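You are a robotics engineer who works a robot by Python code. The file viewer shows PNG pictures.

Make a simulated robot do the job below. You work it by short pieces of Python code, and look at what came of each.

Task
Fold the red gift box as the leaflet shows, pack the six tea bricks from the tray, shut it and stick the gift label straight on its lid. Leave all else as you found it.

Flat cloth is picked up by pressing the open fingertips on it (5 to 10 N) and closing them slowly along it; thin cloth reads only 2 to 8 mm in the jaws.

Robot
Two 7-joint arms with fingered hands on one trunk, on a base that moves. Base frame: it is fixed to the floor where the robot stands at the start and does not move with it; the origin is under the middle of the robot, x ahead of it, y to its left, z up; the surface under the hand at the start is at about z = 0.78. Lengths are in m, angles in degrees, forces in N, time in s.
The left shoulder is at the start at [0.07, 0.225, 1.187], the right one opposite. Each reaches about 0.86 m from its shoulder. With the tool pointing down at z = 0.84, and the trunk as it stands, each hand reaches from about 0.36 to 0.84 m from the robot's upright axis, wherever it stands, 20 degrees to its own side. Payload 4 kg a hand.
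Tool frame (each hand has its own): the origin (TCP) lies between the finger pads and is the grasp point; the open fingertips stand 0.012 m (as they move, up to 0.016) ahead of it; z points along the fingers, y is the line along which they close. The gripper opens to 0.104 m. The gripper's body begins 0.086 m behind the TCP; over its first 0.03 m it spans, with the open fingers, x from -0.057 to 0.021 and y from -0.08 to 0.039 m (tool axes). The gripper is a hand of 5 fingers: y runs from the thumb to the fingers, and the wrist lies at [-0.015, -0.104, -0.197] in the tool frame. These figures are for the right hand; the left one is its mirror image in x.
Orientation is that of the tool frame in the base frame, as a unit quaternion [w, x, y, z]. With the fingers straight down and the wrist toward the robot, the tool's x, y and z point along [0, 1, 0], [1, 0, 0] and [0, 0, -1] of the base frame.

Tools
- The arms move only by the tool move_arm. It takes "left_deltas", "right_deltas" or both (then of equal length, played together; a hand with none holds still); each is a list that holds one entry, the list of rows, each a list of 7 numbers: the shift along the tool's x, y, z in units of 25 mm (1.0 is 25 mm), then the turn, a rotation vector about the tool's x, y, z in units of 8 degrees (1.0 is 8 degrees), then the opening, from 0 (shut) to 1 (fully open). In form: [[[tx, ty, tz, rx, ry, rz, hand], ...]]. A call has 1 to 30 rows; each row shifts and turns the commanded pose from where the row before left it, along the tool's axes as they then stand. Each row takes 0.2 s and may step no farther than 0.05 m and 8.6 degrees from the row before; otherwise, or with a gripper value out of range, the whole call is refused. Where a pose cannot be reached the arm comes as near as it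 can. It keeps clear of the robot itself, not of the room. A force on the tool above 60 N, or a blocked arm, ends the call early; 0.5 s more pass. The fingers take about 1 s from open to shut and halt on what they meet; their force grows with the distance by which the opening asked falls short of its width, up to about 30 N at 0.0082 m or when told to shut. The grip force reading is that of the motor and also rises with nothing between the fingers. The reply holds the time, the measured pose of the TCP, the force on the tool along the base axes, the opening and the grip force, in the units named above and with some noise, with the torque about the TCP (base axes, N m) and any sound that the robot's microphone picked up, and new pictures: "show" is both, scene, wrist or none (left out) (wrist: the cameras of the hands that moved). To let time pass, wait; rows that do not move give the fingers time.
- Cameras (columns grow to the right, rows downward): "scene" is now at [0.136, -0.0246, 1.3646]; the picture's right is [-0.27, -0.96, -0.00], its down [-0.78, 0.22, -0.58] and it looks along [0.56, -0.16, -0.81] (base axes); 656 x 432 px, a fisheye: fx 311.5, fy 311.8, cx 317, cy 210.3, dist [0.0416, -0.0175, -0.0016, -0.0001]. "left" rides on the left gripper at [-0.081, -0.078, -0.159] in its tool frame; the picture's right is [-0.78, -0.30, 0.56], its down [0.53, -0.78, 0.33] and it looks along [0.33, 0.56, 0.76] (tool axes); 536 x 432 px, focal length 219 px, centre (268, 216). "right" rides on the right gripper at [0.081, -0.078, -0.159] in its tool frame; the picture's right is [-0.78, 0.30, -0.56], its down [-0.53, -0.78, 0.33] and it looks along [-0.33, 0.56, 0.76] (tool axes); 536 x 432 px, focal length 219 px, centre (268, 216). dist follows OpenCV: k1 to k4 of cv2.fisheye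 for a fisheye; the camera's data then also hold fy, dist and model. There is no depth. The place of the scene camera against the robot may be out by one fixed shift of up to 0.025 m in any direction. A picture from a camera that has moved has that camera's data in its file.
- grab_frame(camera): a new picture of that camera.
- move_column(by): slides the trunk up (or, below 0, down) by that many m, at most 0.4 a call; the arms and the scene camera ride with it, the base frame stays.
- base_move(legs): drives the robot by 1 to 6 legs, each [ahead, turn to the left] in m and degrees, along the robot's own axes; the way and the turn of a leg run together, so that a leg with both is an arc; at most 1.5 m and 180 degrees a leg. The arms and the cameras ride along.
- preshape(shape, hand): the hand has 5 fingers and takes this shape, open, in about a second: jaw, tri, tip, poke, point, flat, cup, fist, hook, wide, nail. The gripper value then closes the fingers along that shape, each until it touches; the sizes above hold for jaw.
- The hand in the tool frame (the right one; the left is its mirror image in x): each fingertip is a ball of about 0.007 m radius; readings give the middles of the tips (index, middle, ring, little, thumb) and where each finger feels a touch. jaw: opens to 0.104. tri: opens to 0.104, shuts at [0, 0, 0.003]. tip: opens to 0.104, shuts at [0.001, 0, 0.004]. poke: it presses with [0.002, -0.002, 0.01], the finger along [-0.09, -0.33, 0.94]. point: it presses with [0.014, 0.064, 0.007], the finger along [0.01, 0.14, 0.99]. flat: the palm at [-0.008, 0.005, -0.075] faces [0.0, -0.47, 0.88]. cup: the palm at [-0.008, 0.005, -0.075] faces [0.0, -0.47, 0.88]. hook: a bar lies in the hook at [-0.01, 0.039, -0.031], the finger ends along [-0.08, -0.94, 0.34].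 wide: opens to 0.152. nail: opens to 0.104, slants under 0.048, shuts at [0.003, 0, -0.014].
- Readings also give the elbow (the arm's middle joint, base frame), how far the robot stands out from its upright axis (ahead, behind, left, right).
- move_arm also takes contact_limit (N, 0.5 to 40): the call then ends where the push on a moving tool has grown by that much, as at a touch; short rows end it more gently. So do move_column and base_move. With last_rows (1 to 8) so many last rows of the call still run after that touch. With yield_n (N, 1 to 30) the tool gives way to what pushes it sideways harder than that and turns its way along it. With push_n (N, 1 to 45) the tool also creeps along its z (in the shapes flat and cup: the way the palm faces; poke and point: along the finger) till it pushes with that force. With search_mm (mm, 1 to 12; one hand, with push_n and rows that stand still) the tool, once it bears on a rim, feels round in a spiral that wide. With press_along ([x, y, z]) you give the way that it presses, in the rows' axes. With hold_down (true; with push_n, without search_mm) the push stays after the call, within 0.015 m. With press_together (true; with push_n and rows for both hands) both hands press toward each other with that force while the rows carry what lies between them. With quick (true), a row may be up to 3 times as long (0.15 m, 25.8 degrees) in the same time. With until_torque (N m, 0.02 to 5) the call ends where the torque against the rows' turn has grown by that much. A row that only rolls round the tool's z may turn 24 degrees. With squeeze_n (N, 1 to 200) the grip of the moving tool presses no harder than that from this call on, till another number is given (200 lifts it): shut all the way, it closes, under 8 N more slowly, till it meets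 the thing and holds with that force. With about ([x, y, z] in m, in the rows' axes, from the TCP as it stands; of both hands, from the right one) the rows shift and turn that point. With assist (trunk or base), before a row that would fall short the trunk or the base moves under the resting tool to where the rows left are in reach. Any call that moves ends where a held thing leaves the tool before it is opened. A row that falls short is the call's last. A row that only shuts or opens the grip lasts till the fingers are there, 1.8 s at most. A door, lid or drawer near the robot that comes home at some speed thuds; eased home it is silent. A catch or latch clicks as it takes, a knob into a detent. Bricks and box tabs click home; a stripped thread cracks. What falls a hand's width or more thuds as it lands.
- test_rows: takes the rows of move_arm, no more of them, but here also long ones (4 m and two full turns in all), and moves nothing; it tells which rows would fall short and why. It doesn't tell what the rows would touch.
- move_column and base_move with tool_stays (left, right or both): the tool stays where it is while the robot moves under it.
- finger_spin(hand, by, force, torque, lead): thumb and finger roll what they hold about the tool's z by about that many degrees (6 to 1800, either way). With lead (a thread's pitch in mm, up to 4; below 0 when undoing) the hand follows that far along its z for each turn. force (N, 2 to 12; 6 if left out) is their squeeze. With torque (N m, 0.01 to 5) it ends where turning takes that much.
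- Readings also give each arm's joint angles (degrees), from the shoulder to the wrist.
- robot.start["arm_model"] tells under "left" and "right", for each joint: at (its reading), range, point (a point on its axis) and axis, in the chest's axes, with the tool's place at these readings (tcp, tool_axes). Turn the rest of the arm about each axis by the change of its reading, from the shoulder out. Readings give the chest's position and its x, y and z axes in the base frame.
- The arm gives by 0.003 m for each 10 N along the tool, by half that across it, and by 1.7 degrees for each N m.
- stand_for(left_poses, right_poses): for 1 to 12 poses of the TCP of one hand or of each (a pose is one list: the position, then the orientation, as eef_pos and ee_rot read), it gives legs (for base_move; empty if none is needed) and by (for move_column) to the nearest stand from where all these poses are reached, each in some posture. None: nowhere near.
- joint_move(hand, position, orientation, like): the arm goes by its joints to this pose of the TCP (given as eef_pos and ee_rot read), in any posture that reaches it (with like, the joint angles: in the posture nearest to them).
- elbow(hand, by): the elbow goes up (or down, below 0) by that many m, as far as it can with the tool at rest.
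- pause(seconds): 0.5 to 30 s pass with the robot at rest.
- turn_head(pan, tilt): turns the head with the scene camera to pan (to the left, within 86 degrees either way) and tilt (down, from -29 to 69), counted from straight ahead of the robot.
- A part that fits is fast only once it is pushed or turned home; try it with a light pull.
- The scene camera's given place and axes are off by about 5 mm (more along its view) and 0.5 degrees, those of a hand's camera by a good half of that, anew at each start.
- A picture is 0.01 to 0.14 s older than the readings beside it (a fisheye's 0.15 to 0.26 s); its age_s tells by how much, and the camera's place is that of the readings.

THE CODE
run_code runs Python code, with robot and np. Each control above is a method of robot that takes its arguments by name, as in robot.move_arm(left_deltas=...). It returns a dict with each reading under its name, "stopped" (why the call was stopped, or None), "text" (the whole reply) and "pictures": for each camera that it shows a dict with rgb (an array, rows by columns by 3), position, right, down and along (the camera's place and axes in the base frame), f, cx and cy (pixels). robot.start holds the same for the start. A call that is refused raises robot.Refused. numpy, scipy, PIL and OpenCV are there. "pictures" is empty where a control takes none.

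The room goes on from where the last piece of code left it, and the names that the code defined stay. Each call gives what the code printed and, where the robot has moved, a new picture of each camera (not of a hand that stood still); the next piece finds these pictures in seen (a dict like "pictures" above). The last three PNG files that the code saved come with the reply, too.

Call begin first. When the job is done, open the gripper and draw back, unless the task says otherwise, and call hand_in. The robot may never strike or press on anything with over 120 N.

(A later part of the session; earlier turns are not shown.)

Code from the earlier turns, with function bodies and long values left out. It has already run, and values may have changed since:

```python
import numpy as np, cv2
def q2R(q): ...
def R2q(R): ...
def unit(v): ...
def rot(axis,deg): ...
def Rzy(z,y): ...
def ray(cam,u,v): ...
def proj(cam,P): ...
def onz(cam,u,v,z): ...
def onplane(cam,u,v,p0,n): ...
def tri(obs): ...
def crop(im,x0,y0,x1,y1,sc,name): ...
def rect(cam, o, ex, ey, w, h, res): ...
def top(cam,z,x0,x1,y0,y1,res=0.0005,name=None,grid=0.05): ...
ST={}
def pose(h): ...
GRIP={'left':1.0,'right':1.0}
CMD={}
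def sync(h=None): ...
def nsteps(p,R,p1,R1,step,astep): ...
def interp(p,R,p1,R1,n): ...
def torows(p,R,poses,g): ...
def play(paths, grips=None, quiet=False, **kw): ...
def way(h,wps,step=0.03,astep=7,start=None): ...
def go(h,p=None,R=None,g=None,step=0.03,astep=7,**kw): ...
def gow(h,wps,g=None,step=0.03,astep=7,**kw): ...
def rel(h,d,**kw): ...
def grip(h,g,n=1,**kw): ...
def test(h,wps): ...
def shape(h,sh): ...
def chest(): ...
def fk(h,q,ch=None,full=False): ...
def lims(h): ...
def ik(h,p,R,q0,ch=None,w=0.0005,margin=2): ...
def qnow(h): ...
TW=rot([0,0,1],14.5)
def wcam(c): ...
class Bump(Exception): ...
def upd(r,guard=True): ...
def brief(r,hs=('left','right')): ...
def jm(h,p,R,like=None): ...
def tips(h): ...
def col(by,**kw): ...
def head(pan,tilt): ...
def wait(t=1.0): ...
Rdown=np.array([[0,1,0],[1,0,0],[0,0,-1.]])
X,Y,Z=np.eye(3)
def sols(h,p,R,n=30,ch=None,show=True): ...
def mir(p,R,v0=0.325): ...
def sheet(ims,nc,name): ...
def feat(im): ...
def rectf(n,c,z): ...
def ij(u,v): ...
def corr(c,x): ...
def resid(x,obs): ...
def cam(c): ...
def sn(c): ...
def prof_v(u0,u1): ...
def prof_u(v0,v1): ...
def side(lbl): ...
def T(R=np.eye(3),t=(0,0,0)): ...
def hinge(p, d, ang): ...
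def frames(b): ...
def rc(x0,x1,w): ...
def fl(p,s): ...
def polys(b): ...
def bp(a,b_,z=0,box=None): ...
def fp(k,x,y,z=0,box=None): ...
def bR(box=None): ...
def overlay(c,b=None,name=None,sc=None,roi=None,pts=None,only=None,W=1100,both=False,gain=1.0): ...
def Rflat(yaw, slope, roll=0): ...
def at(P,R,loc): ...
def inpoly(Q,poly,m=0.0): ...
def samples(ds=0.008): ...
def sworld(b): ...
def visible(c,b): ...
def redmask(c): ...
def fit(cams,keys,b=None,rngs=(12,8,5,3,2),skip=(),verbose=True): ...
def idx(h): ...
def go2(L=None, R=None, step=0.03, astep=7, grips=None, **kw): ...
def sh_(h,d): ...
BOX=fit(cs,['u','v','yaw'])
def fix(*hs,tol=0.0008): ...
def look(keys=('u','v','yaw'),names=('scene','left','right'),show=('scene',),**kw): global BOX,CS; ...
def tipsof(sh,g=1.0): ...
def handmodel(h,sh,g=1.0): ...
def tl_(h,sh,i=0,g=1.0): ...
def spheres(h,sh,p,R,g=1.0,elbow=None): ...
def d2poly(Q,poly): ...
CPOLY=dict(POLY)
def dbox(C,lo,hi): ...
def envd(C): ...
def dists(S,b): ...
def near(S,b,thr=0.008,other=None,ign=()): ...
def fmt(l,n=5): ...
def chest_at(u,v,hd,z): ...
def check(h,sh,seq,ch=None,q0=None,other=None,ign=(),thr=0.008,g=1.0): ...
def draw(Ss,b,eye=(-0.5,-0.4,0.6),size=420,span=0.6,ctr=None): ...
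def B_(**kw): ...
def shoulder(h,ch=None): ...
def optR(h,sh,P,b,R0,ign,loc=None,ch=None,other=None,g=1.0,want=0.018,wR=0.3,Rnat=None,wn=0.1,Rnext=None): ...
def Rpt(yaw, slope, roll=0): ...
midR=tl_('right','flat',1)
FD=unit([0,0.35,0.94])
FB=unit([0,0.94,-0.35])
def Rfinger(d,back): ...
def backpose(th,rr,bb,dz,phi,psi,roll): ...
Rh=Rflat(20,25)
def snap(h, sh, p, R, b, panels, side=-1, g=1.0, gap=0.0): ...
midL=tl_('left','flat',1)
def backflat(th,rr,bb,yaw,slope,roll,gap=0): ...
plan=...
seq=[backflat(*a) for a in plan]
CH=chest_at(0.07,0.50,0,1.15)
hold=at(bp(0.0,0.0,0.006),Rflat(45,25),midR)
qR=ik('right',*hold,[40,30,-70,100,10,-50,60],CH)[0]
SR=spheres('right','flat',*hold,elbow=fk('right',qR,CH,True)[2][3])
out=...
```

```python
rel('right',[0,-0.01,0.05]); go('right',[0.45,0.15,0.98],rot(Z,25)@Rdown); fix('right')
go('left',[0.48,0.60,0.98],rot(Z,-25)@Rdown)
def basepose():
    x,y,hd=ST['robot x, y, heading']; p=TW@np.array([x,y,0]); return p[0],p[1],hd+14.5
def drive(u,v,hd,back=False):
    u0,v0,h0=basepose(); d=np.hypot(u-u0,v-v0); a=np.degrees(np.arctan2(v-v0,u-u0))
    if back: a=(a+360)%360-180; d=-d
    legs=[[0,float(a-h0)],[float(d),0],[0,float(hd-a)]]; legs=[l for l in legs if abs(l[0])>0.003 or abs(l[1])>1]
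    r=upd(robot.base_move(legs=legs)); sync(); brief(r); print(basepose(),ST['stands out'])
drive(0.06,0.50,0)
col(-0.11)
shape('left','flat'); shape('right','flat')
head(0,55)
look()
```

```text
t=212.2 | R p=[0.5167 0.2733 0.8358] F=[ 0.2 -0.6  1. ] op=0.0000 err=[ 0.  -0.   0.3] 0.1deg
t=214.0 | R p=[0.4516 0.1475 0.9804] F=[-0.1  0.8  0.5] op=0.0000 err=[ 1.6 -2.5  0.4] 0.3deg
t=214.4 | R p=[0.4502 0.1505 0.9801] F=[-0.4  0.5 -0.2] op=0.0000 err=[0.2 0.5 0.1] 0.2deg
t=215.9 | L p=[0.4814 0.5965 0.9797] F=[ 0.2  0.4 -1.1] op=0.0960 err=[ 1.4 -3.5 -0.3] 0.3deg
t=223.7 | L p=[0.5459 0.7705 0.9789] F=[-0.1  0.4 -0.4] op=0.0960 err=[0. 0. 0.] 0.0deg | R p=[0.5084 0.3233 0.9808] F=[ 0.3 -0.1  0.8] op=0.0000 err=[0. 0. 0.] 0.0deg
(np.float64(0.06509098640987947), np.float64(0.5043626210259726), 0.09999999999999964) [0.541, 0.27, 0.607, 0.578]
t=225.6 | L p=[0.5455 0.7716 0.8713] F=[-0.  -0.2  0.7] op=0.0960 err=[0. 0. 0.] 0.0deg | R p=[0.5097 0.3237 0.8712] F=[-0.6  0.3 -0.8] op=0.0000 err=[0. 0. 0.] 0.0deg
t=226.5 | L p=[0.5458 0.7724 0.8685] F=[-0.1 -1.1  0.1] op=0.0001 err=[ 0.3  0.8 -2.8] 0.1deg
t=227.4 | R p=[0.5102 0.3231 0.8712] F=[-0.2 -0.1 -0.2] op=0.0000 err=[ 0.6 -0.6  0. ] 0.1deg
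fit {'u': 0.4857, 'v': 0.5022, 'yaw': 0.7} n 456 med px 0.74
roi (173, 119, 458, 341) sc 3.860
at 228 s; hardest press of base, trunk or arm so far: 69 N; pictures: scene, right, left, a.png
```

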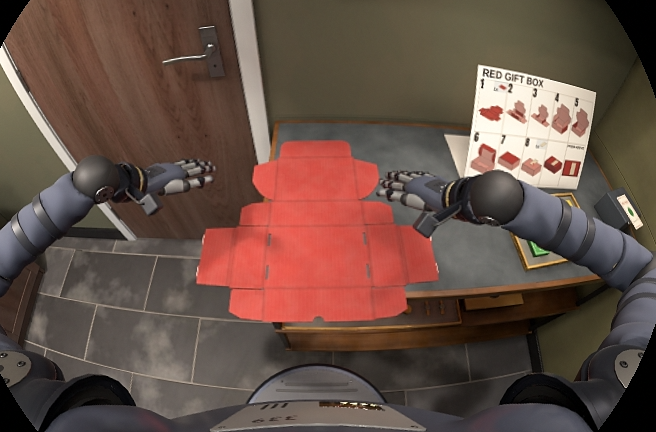

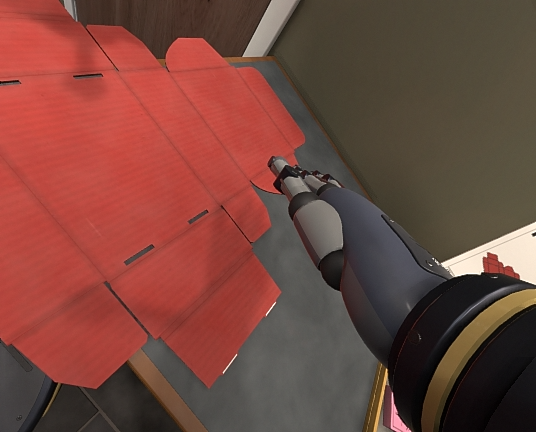

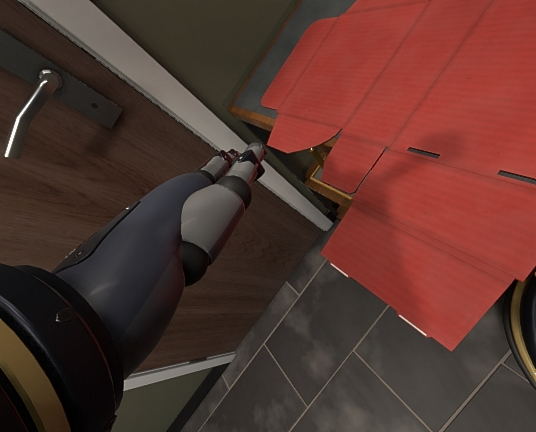

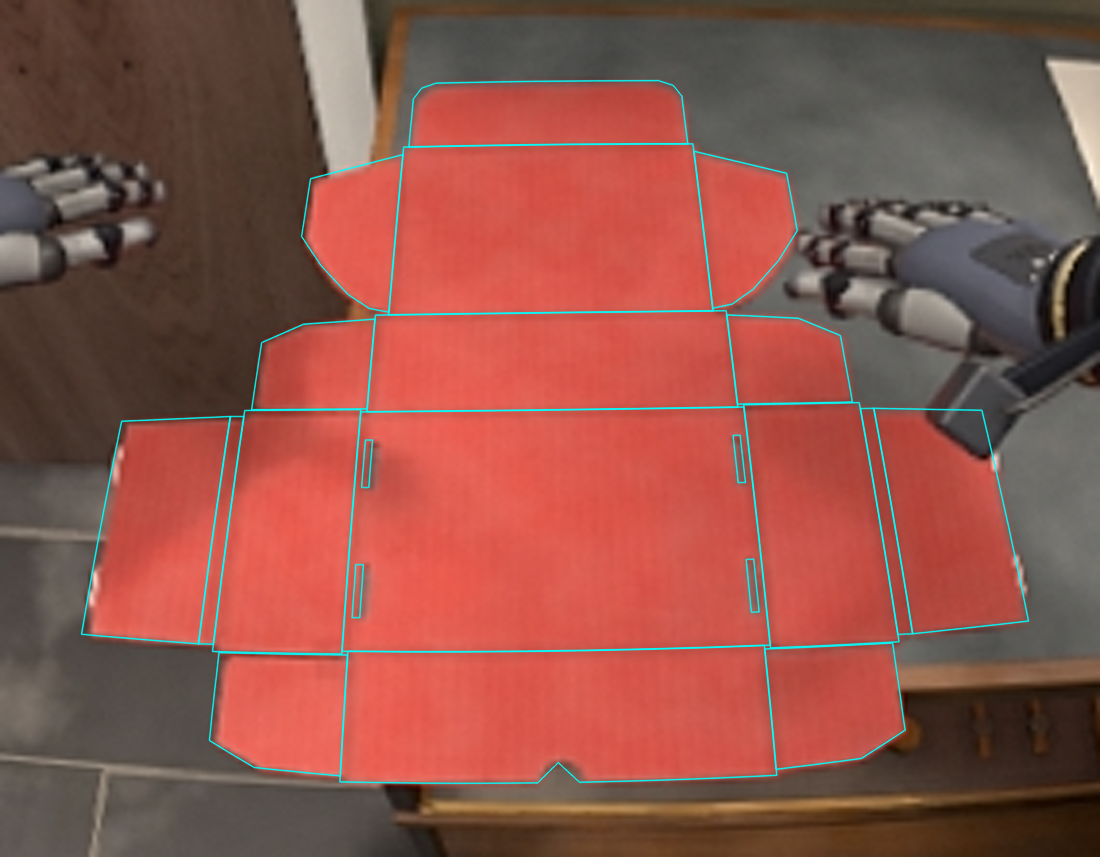

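```python
def dn(R): return [float(x) for x in R.T@-Z]
def hold_down(h,p,R,N=8,above=0.03):
    go(h,p+[0,0,above],R); fix(h)
    go(h,p+[0,0,0.008],R,step=0.01,quiet=True)
    r=grip(h,GRIP[h],n=12,push_n=N,press_along=dn(R),hold_down=True); return r
hold=at(bp(0.005,0.0,0.006),Rflat(45,25),midR)
hold_down('right',*hold,N=8); print(tips('right'))
plan=[(0,0.165,0.137,-72,-3,0,0.008),(8,0.165,0.137,-72,-3,5),(16,0.165,0.115,-78,-5,12),(24,0.16,0.045,-85,-5,22),(35,0.145,0.025,-92,-4,32),(47,0.135,0.02,-96,-1,42),(60,0.125,0.02,-96,3,50),(75,0.115,0.02,-96,7,55),(90,0.105,0.02,-95,10,60),(105,0.10,0.02,-94,12,70),(120,0.10,0.02,-92,12,80),(135,0.10,0.02,-90,12,90)]
seq=[backflat(*a) for a in plan]
p,R=seq[0][0]; pre=[(p+[0,0.07,0.10],R),(p+[0,0.07,0],R)]
SR=spheres('right','flat',*pose('right'),elbow=ST['right_elbow'])
out=check('left','flat',[(x,BOX) for x in pre]+seq,other=SR,thr=0.015,ign=[('lid','index'),('lid','middle'),('lid','ring'),('wingL','')])
test('left',pre+[s_[0] for s_ in seq])
```

```text
t=230.1 | R p=[0.4084 0.4383 0.7968] F=[ 0.   0.2 -0.2] op=0.0000 err=[-2.5  0.4  0.7] 0.2deg
t=231.0 | R p=[0.4118 0.4365 0.7958] F=[-0.1  1.2  0.5] op=0.0000 err=[ 1.  -1.4 -0.3] 0.4deg
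t=234.9 | R p=[0.4135 0.4374 0.7581] F=[-0.3 -0.6  8.5] op=0.0000 err=[  2.6  -0.6 -16. ] 1.5deg
   > right_touch: [-, [-0.0108, 0.1074, -0.0174], -, -, -]
[[0.4716 0.5122 0.7904]
 [0.4962 0.5043 0.7877]
 [0.5042 0.4816 0.7893]
 [0.5026 0.4497 0.8002]
 [0.4236 0.5032 0.8091]]
0 ('wingL', 'index2', array([ 0.0628, -0.0676])) -0.01
8 ('wingL', 'index2', array([ 0.0623, -0.0683])) -0.012
16 ('wingL', 'index1', array([ 0.0613, -0.0686])) -0.019
24 ('wingL', 'palm', array([ 0.0604, -0.0649])) -0.019
35 ('lid', 'index1', array([0.058 , 0.0739])) -0.017
47 ('lid', 'index1', array([0.0521, 0.0703])) -0.017
60 ('lid', 'index1', array([0.0459, 0.0703])) -0.019
75 ('lid', 'index1', array([0.0424, 0.0704])) -0.021
90 ('lid', 'index1', array([0.0385, 0.0702])) -0.022
105 ('lid', 'thumb3', array([0.0021, 0.0853])) -0.022
120 ('lid', 'thumb3', array([0.0038, 0.0849])) -0.025
135 ('lid', 'thumb3', array([0.0061, 0.0848])) -0.027
0 ik 0mm [ 46  32 -28  36 112 -80 -99] | 
1 ik 13mm [  51   23  -29    7  112  -79 -121] | 
2 ik 3mm [  51   17  -32    7  114  -76 -119] | table/middle3:12 table/index3:15
3 ik 0mm [  43   24  -31   30  114  -71 -111] | table/middle3:12 table/index3:15
4 ik 0mm [  50   19  -31   18  114  -76 -124] | table/index3:5 table/middle3:11
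5 ik 0mm [  47   17  -33   30  112  -71 -126] | lid/little2:10 table/thumb3:11 table/thumb2:12 lid/little3:13 lid/little1:14
6 ik 0mm [  45   18  -33   41  111  -70 -130] | lid/little1:3 lid/little2:3 lid/little3:13
7 ik 0mm [  42   22  -33   53  110  -68 -132] | lid/little1:5 lid/little2:5 lid/palm:12 lid/little3:15
8 ik 0mm [  37   27  -32   69  106  -63 -131] | lid/little1:10 lid/little2:10 lid/palm:12 lid/thumb3:14 lid/thumb2:15
9 ik 0mm [  33   31  -32   81  103  -59 -128] | lid/thumb3:8 back/thumb3:10 lid/thumb2:11 lid/palm:12
10 ik 0mm [  28   36  -31   92   99  -54 -127] | lid/thumb3:2 back/thumb3:2 lid/thumb2:7 back/thumb2:11 earBL/thumb3:12
11 ik 0mm [  22   38  -29  100   97  -49 -133] | lid/thumb3:0 back/thumb3:0 lid/thumb2:6 back/thumb2:9 earBL/thumb3:9
12 ik 0mm [  14   39  -25  107   97  -44 -143] | lid/thumb3:-0 back/thumb3:1 lid/thumb2:7 back/thumb2:11 earBL/thumb3:11
13 ik 0mm [   5   39  -21  112   99  -40 -156] | lid/thumb3:-0 back/thumb3:2 lid/thumb2:8 back/thumb2:12 earBL/thumb3:12
left hand would fall short: row 2, 3 (row 2: the arm is stretched; short by 0.057 m and 0.0 degrees; another posture of the arm reaches the last pose; with assist the robot looks for a place from which the rows are in reach)
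left fingertips at the last pose, as now bent (base frame): [[0.629, 0.391, 0.858], [0.625, 0.375, 0.878], [0.626, 0.38, 0.901], [0.635, 0.399, 0.928], [0.641, 0.44, 0.84]]
at 235 s; hardest press of base, trunk or arm so far: 69 N; pictures: scene, right
```

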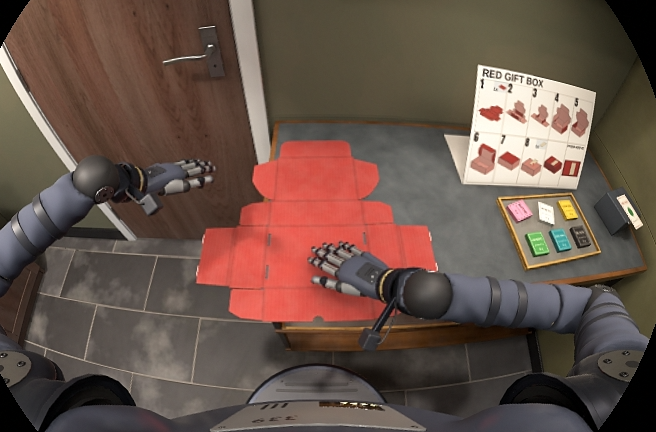

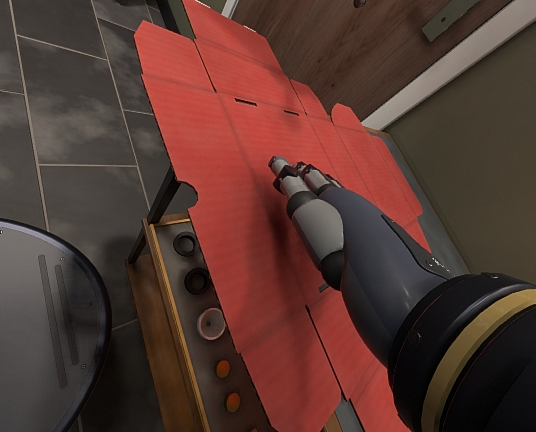

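```python
plan=[(0,0.162,0.138,-52,-2,0,0.008),(8,0.162,0.138,-55,-2,5),(16,0.162,0.115,-66,-4,12),(24,0.155,0.05,-80,-4,22),(35,0.145,0.025,-92,-4,32),(47,0.135,0.02,-96,-1,42),(60,0.125,0.02,-96,3,50),(75,0.115,0.02,-96,7,55),(90,0.105,0.02,-95,10,60),(105,0.10,0.02,-94,12,70),(120,0.10,0.02,-92,12,80),(135,0.10,0.02,-90,12,90)]
seq=[backflat(*a) for a in plan]
p,R=seq[0][0]; pre=[(p+[-0.02,0.05,0.10],R),(p+[-0.02,0.05,0.04],R),(p+[-0.02,0.05,0],R)]
out=check('left','flat',[(x,BOX) for x in pre]+seq[:5],other=SR,thr=0.025)
test('left',pre+[s_[0] for s_ in seq])
```

```text
0 ('wingL', 'index2', array([ 0.0573, -0.0556])) -0.013
8 ('wingL', 'index2', array([ 0.0585, -0.0576])) -0.017
16 ('wingL', 'index1', array([ 0.0533, -0.058 ])) -0.023
24 ('wingL', 'palm', array([ 0.0526, -0.0531])) -0.024
35 ('lid', 'index1', array([0.058 , 0.0739])) -0.017
47 ('lid', 'index1', array([0.0521, 0.0703])) -0.017
60 ('lid', 'index1', array([0.0459, 0.0703])) -0.019
75 ('lid', 'index1', array([0.0424, 0.0704])) -0.021
90 ('lid', 'index1', array([0.0385, 0.0702])) -0.022
105 ('lid', 'thumb3', array([0.0021, 0.0853])) -0.022
120 ('lid', 'thumb3', array([0.0038, 0.0849])) -0.025
135 ('lid', 'thumb3', array([0.0061, 0.0848])) -0.027
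0 ik 0mm [ 22  48 -32  81 117 -39 -75] | 
1 ik 0mm [ 20  41 -31  71 119 -42 -86] | wingL/index3:22 wingL/middle3:24
2 ik 0mm [ 20  36 -29  62 120 -45 -95] | 
3 ik 0mm [ 24  32 -33  61 116 -40 -91] | innL/cam:-10 table/index3:7 wingL/index2:7 wingL/index1:9 wingL/index3:13
4 ik 0mm [ 25  34 -34  65 115 -41 -91] | wingL/index2:-0 wingL/index1:4 wingL/index3:5 innL/cam:8 table/index3:8
5 ik 0mm [  32   29  -33   54  117  -53 -106] | wingL/index1:0 wingL/index2:0 table/index3:2 table/middle3:7 wingL/middle1:11
6 ik 0mm [  41   22  -36   45  115  -61 -119] | wingL/palm:0 wingL/index1:3 wingL/middle1:3 wingL/little1:3 wingL/ring1:3
7 ik 0mm [  46   19  -36   41  115  -69 -130] | lid/index1:0 lid/index2:0 wingL/palm:1 wingL/index1:2 lid/little1:3
every row is in reach
left fingertips at the last pose, as now bent (base frame): [[0.629, 0.391, 0.858], [0.625, 0.375, 0.878], [0.626, 0.38, 0.901], [0.635, 0.4, 0.928], [0.641, 0.44, 0.84]]
at 235 s; hardest press of base, trunk or arm so far: 69 N; pictures: scene
```

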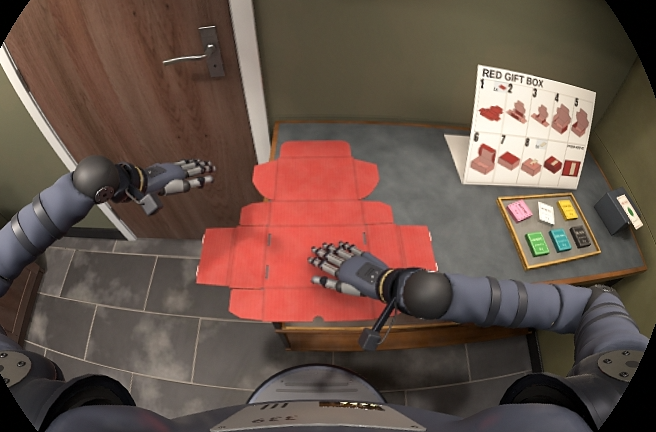

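```python
plan[0]=(0,0.162,0.138,-63,0,-6,0.008); plan[1]=(8,0.162,0.138,-63,0,0); plan[2]=(16,0.162,0.118,-70,-3,10)
seq=[backflat(*a) for a in plan]
p,R=seq[0][0]; pre=[(p+[-0.01,0.045,0.10],R),(p+[-0.01,0.045,0.04],R),(p+[-0.01,0.045,0],R)]
out=check('left','flat',[(x,BOX) for x in pre]+seq[:4],other=SR,thr=0.025)
t=test('left',pre+[s_[0] for s_ in seq])
if 'every row is in reach' in t['text']:
    go('left',*pre[0]); fix('left'); gow('left',pre[1:],step=0.015); go('left',*seq[0][0],step=0.01); print(tips('left'))
    look(keys=(),show=('scene','left'))
```

```text
0 ('wingL', 'index2', array([ 0.0646, -0.0612])) -0.015
8 ('wingL', 'index2', array([ 0.0638, -0.0621])) -0.018
16 ('wingL', 'index1', array([ 0.0591, -0.0615])) -0.023
24 ('wingL', 'palm', array([ 0.0526, -0.0531])) -0.024
35 ('lid', 'index1', array([0.058 , 0.0739])) -0.017
47 ('lid', 'index1', array([0.0521, 0.0703])) -0.017
60 ('lid', 'index1', array([0.0459, 0.0703])) -0.019
75 ('lid', 'index1', array([0.0424, 0.0704])) -0.021
90 ('lid', 'index1', array([0.0385, 0.0702])) -0.022
105 ('lid', 'thumb3', array([0.0021, 0.0853])) -0.022
120 ('lid', 'thumb3', array([0.0038, 0.0849])) -0.025
135 ('lid', 'thumb3', array([0.0061, 0.0848])) -0.027
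0 ik 0mm [ 34  42 -36  63 119 -60 -79] | 
1 ik 0mm [ 34  36 -35  51 119 -62 -90] | wingL/middle3:19 wingL/index3:19
2 ik 0mm [ 36  31 -35  38 120 -65 -98] | 
3 ik 0mm [ 36  28 -37  42 118 -60 -95] | wingL/index2:7 wingL/index1:11 wingL/index3:11 table/index3:12 table/middle3:13
4 ik 0mm [ 34  32 -36  52 116 -55 -93] | wingL/index2:-0 wingL/index3:5 wingL/index1:7 table/index3:12 wingL/middle2:13
5 ik 0mm [  37   28  -35   46  117  -60 -107] | wingL/index1:0 wingL/index2:0 table/index3:2 table/middle3:6 wingL/index3:11
6 ik 0mm [  41   22  -36   45  115  -61 -119] | wingL/palm:0 wingL/index1:3 wingL/middle1:3 wingL/little1:3 wingL/ring1:3
every row is in reach
left fingertips at the last pose, as now bent (base frame): [[0.629, 0.391, 0.858], [0.625, 0.375, 0.878], [0.626, 0.38, 0.901], [0.635, 0.4, 0.928], [0.641, 0.44, 0.84]]
t=237.5 | L p=[0.6554 0.7529 0.7827] F=[ 0.1 -0.6 -0.6] op=0.0960 err=[ 1.1 -1.  -3. ] 0.1deg
   > right_touch: [-, [-0.0113, 0.1065, -0.0153], -, -, -]
t=238.3 | L p=[0.6539 0.7543 0.785 ] F=[1.  0.2 0. ] op=0.0960 err=[-0.4  0.5 -0.7] 0.1deg
   > right_touch: [-, [-0.0109, 0.1057, -0.0149], -, -, -]
t=240.6 | L p=[0.655  0.755  0.6866] F=[ 0.2 -0.   0.1] op=0.0960 err=[0.7 1.1 0.9] 0.1deg
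   > right_touch: [-, [-0.0104, 0.1054, -0.0144], -, -, -]
t=242.1 | L p=[0.6627 0.7079 0.6862] F=[ 0.5 -0.8  0. ] op=0.0960 err=[-1.6 -1.   0.5] 0.2deg
   > right_touch: [-, [-0.0111, 0.1059, -0.0154], -, -, -]
[[0.6919 0.6411 0.7539]
 [0.7171 0.6407 0.7511]
 [0.7329 0.6586 0.7493]
 [0.7404 0.6923 0.7436]
 [0.6459 0.6687 0.7581]]
roi (173, 119, 459, 341) sc 3.846
roi (161, 0, 536, 178) sc 2.933
at 242 s; hardest press of base, trunk or arm so far: 69 N; pictures: scene, left, a.png, b.png
```

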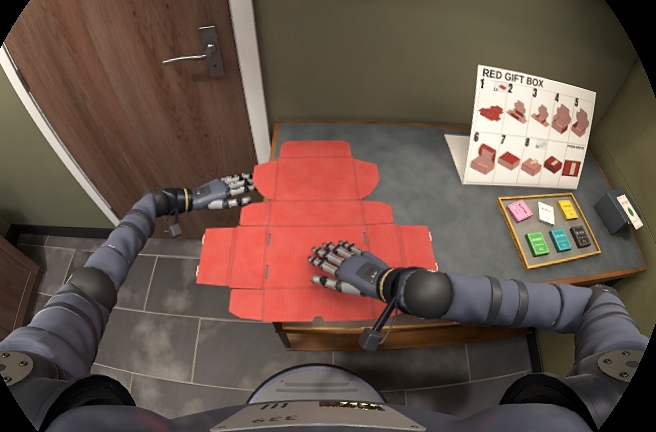

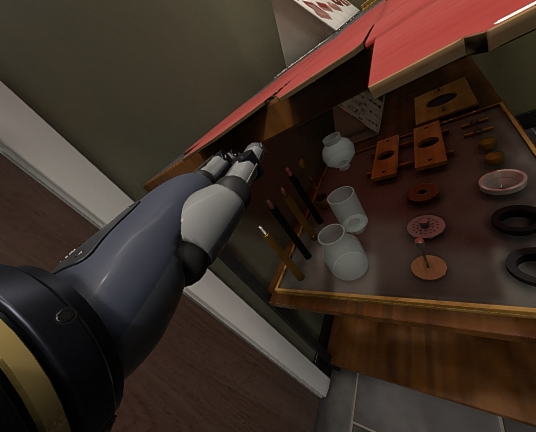

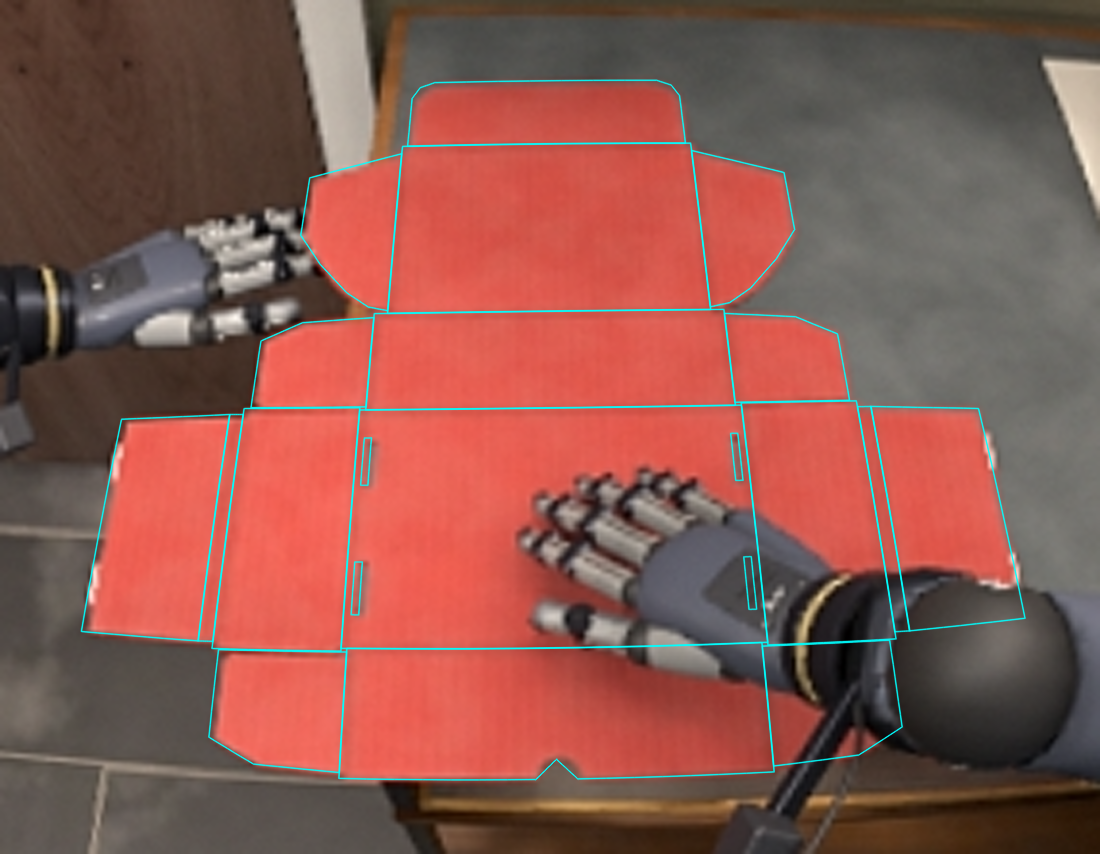

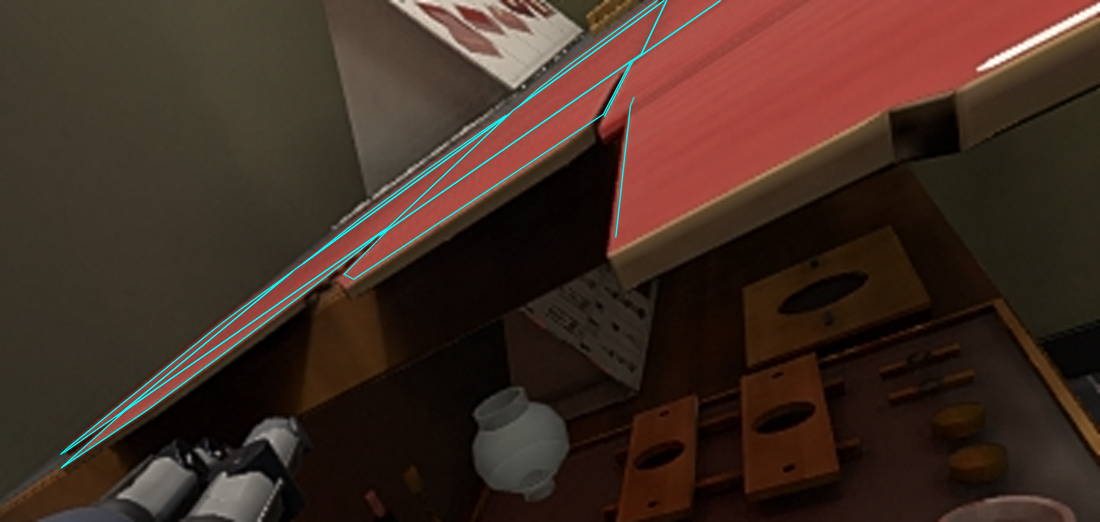

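```python
r=rel('left',[0,0,0.06],step=0.008); r=grip('left',1.0,n=4); print(ST['left_mean force'],ST['right_mean force'],tips('left'))
BOX['back']=14
look(keys=('back','lid','wingL'),show=('scene','left','right'))
```

```text
t=244.2 | L p=[0.6642 0.7107 0.7462] F=[-0.5  0.1 -1.2] op=0.0001 err=[-0.1  1.9  0.5] 0.3deg
   > left_touch: [[-0.0155, 0.0867, -0.0428], -, -, -, -]
   > right_touch: [-, [-0.0108, 0.1062, -0.0161], -, -, -]
t=245.4 | L p=[0.6652 0.7096 0.7455] F=[ 0.7  0.5 -2. ] op=0.0001 err=[ 0.9  0.7 -0.2] 0.4deg
   > left_touch: [[-0.0146, 0.0881, -0.0458], -, -, -, -]
   > right_touch: [-, [-0.0107, 0.1056, -0.0147], -, -, -]
[0.15, 0.23, -1.63] [1.98, 0.47, 7.89] [[0.6953 0.6413 0.8181]
 [0.7191 0.6422 0.8107]
 [0.7349 0.6601 0.809 ]
 [0.7415 0.6924 0.8044]
 [0.6478 0.6701 0.8171]]
fit {'back': 12.9, 'lid': 2.4, 'wingL': 15.1} n 483 med px 0.50
roi (173, 101, 458, 341) sc 3.860
roi (160, 0, 536, 283) sc 2.926
roi (113, 0, 478, 432) sc 2.546
at 245 s; hardest press of base, trunk or arm so far: 69 N; pictures: scene, left, a.png, b.png, c.png
```

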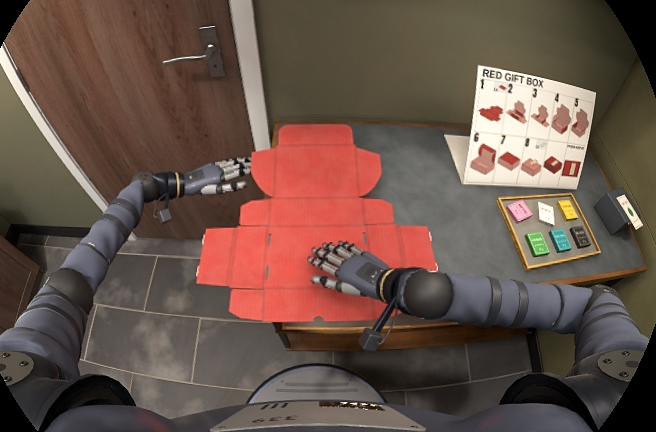

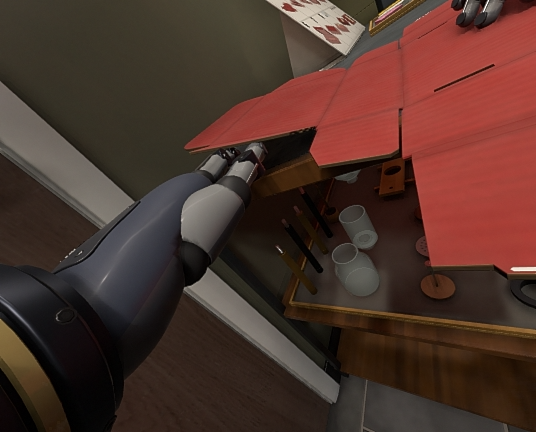

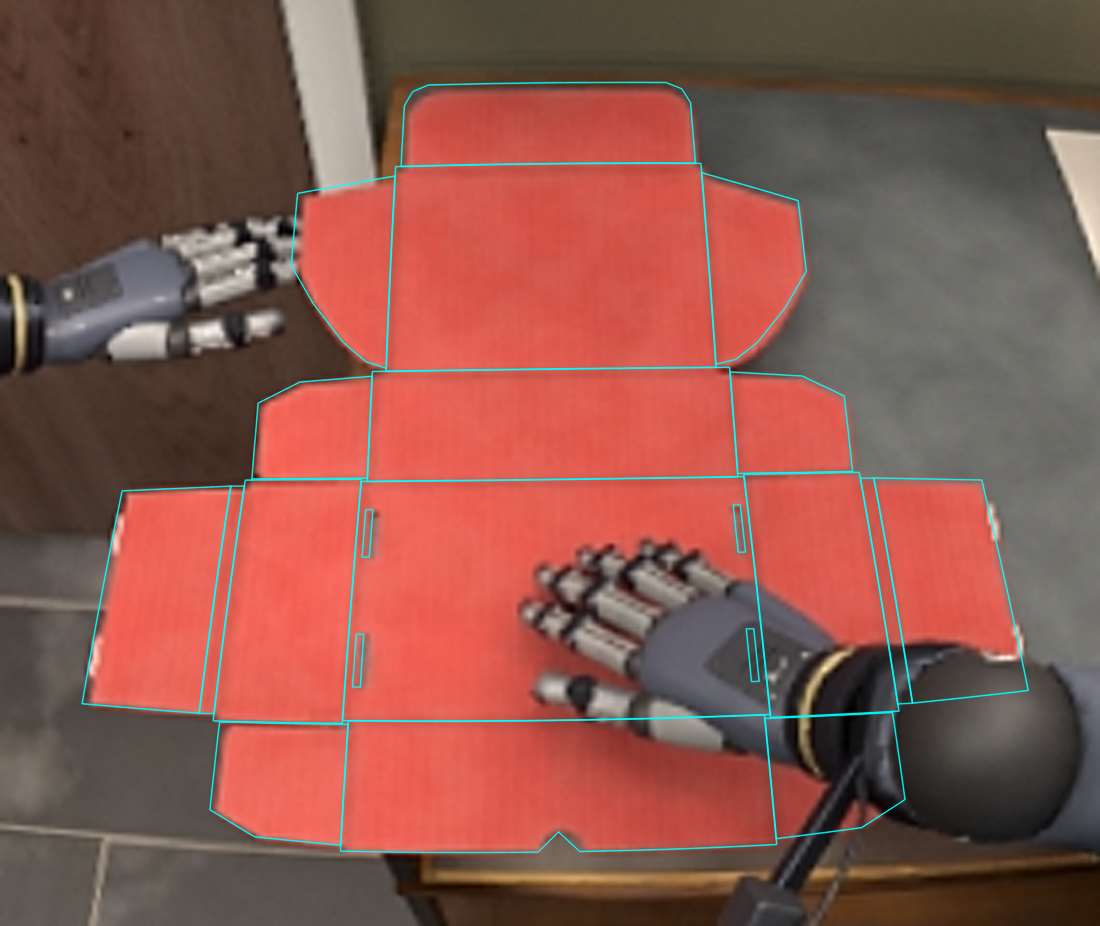

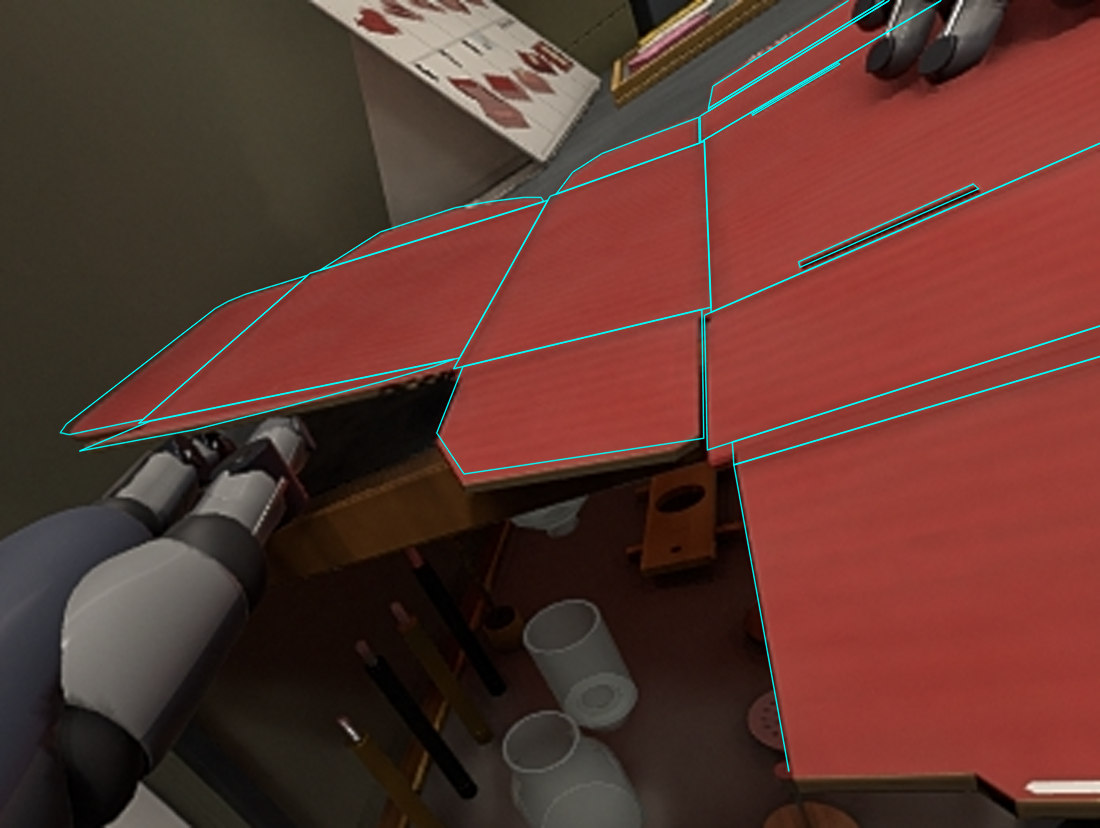

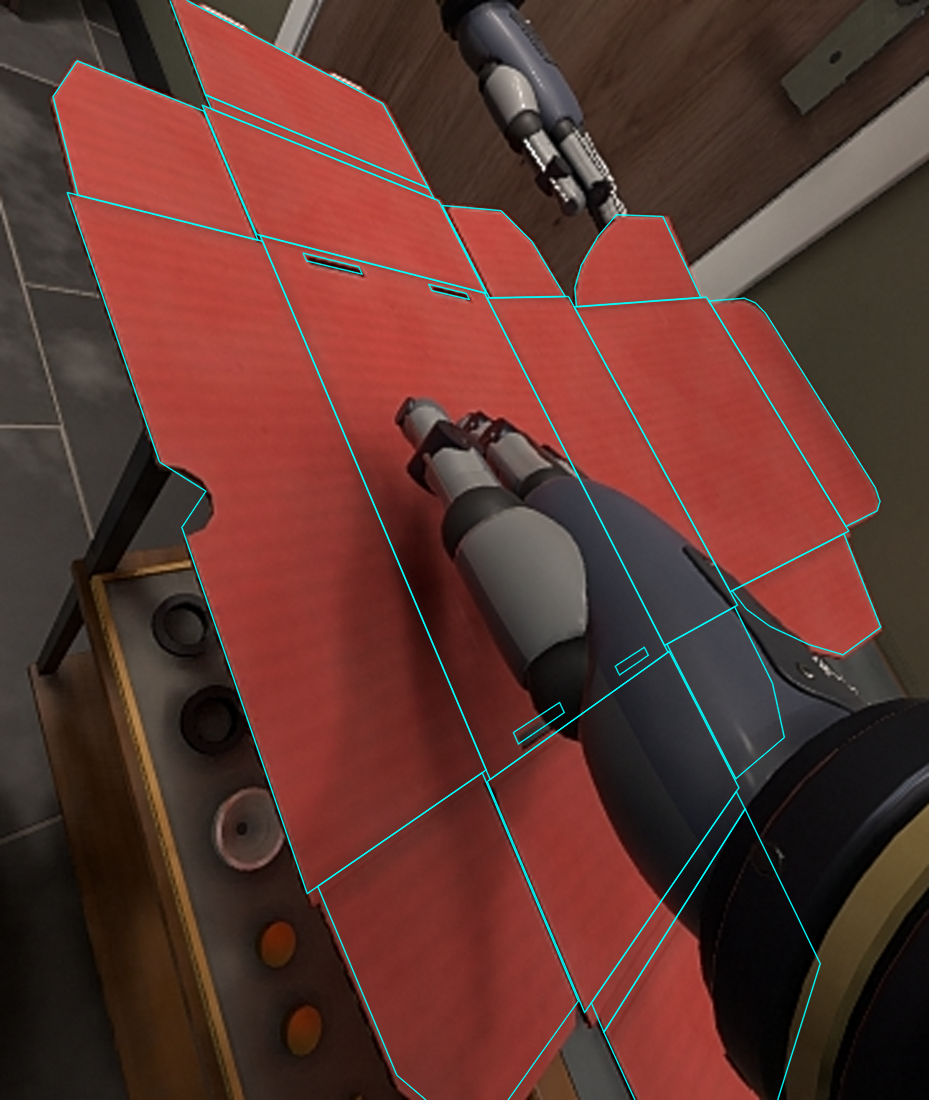

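```python
p3,R3=seq[3][0]
r=gow('left',[((CMD['left'][0]+p3)/2+[0,0,0.002],interp(*CMD['left'],p3,R3,2)[0][1])]+[s_[0] for s_ in seq[3:7]],step=0.01,astep=3)
r=grip('left',1.0,n=4); print(ST['left_mean force'],ST['right_mean force'])
BOX.update(back=58,wingL=3,lid=3)
look(keys=('u','v','yaw','back','lid','flap','wingL'),show=('scene','left','right'))
```

```text
t=250.9 | L p=[0.6959 0.6047 0.8324] F=[ 2.7 -0.1 -1.2] op=0.0001 err=[-0.8 -0.   2. ] 0.2deg
   > left_touch: [[-0.0131, 0.0523, -0.0728], -, -, -, -]
   > right_touch: [-, [-0.0095, 0.1054, -0.0163], -, -, -]
t=251.9 | L p=[0.6959 0.6044 0.8324] F=[ 1.2  1.1 -2.1] op=0.0961 err=[-0.7 -0.3  2. ] 0.2deg
   > left_touch: [[-0.0133, 0.0657, -0.0649], -, -, -, -]
   > right_touch: [-, [-0.0116, 0.1057, -0.0146], -, -, -]
[1.72, -0.16, -1.42] [-1.86, -0.3, 7.66]
fit {'u': 0.4821, 'v': 0.5008, 'yaw': 0.4, 'back': 51.3, 'lid': 12.8, 'flap': 11.7, 'wingL': 8.5} n 545 med px 0.53
roi (174, 79, 459, 343) sc 3.860
roi (18, 0, 536, 242) sc 2.124
roi (112, 0, 536, 432) sc 2.546
at 252 s; hardest press of base, trunk or arm so far: 69 N; pictures: scene, left, a.png, b.png, c.png
```

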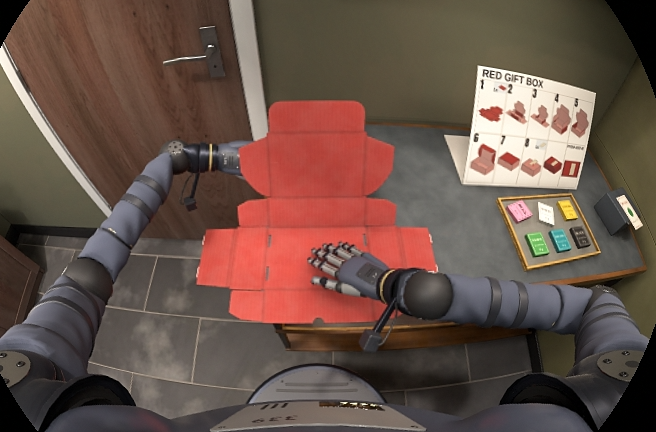

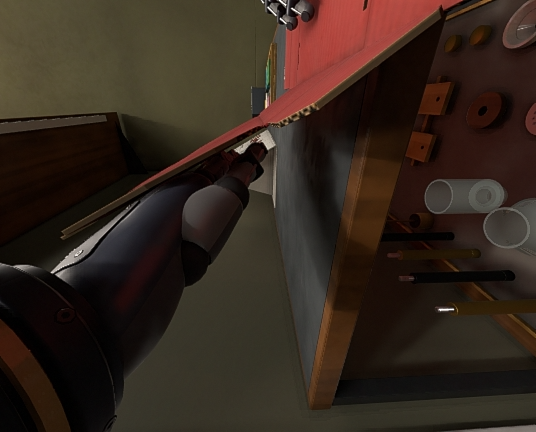

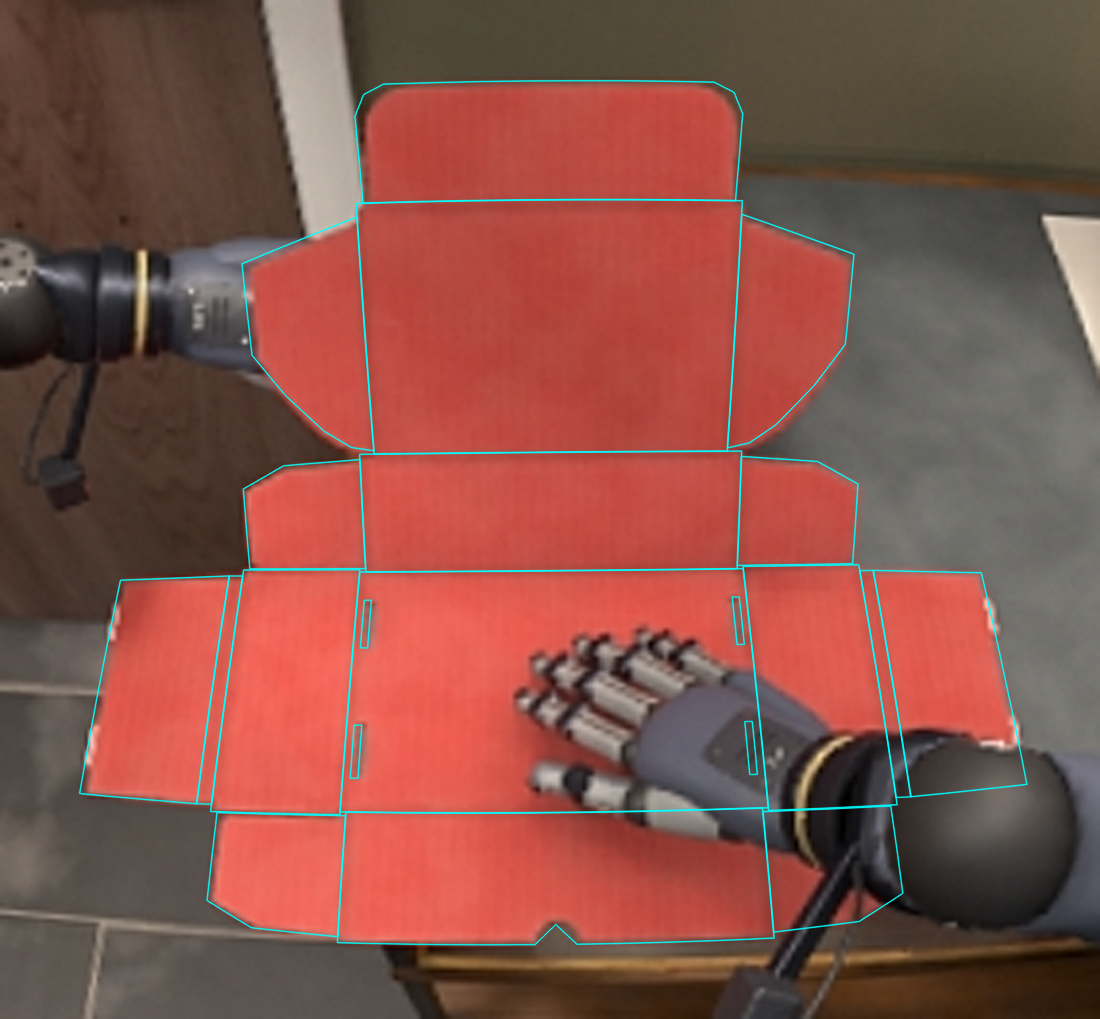

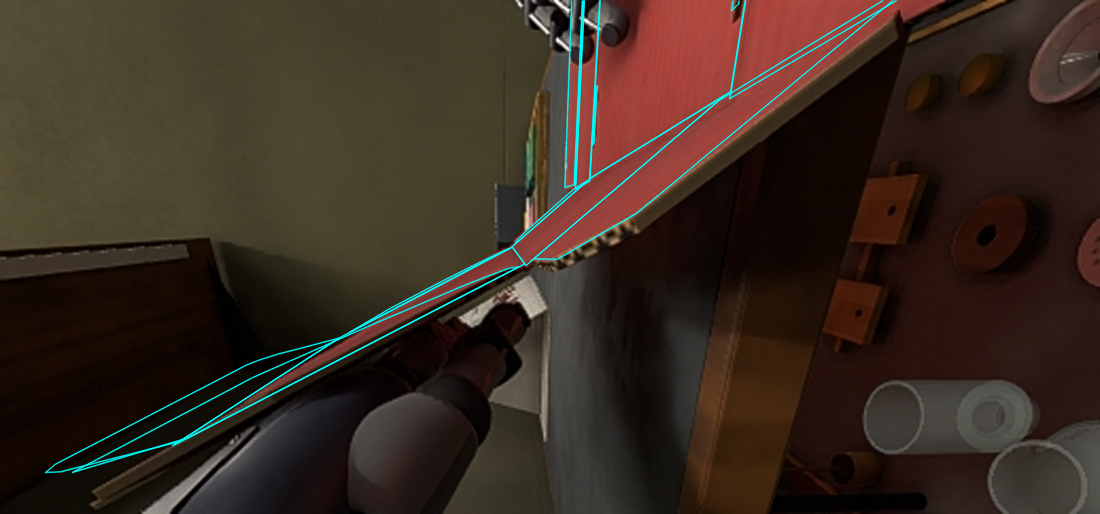

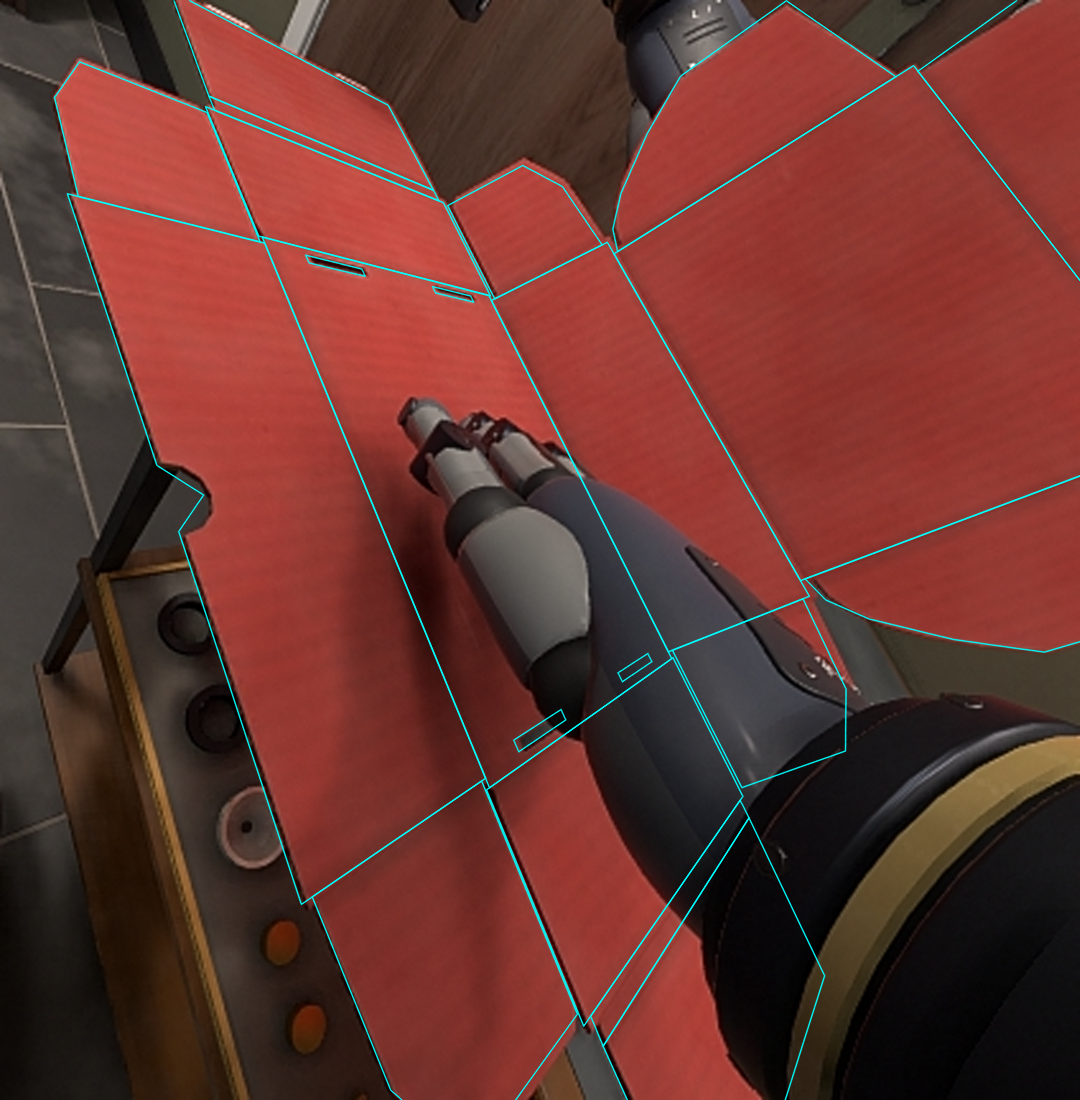

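```python
r=gow('left',[s_[0] for s_ in seq[7:10]],step=0.01,astep=3)
r=grip('left',1.0,n=4); print(ST['left_mean force'],ST['right_mean force'])
BOX.update(back=98,wingL=3,lid=5,flap=0)
look(keys=('u','v','yaw','back','lid','wingL'),show=('left',))
r=gow('left',[s_[0] for s_ in seq[8:5:-1]],step=0.01,astep=3)
r=grip('left',1.0,n=4); print(ST['left_mean force'],ST['right_mean force'])
best=None
CS={n:cam(n) for n in('scene','left','right')}
for th in(65,75,85):
    fit(list(CS.values()),['back','lid'],B_(back=th,lid=0))
```

```text
t=254.6 | L p=[0.6247 0.6061 0.8747] F=[ 2.9 -1.9  1.4] op=0.0961 err=[-0.9 -0.7  0.9] 0.4deg
   > left_touch: [-, -, -, -, [-0.0469, 0.063, -0.0486]]
   > right_touch: [-, [-0.0107, 0.1063, -0.0149], -, -, -]
t=255.5 | L p=[0.6244 0.6061 0.8749] F=[ 1.5 -1.7  2.9] op=0.0961 err=[-1.2 -0.8  1.1] 0.4deg
   > left_touch: [-, -, -, -, [-0.0472, 0.063, -0.0478]]
   > right_touch: [-, [-0.0103, 0.1057, -0.0153], -, -, -]
[1.92, -2.18, 2.26] [-0.8, 0.35, 7.57]
fit {'u': 0.4826, 'v': 0.5012, 'yaw': 0.4, 'back': 102.5, 'lid': 2.7, 'wingL': 11.3} n 544 med px 0.73
roi (0, 0, 536, 190) sc 2.052
t=258.2 | L p=[0.696  0.6046 0.8309] F=[-0.   0.8 -0.1] op=0.0961 err=[-0.7 -0.1  0.5] 0.2deg
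   > right_touch: [-, [-0.0109, 0.1057, -0.015], -, -, -]
t=259.4 | L p=[0.6955 0.6047 0.831 ] F=[-0.1  0.3  0.1] op=0.0961 err=[-1.2 -0.   0.6] 0.2deg
   > right_touch: [-, [-0.0103, 0.1064, -0.0146], -, -, -]
[-0.06, 0.02, -0.13] [-1.07, 0.11, 7.41]
fit {'back': 63.3, 'lid': 9.2} n 483 med px 0.70
fit {'back': 68.0, 'lid': 3.3} n 470 med px 0.53
fit {'back': 68.0, 'lid': 3.3} n 470 med px 0.51
at 259 s; hardest press of base, trunk or arm so far: 69 N; pictures: scene, a.png
```

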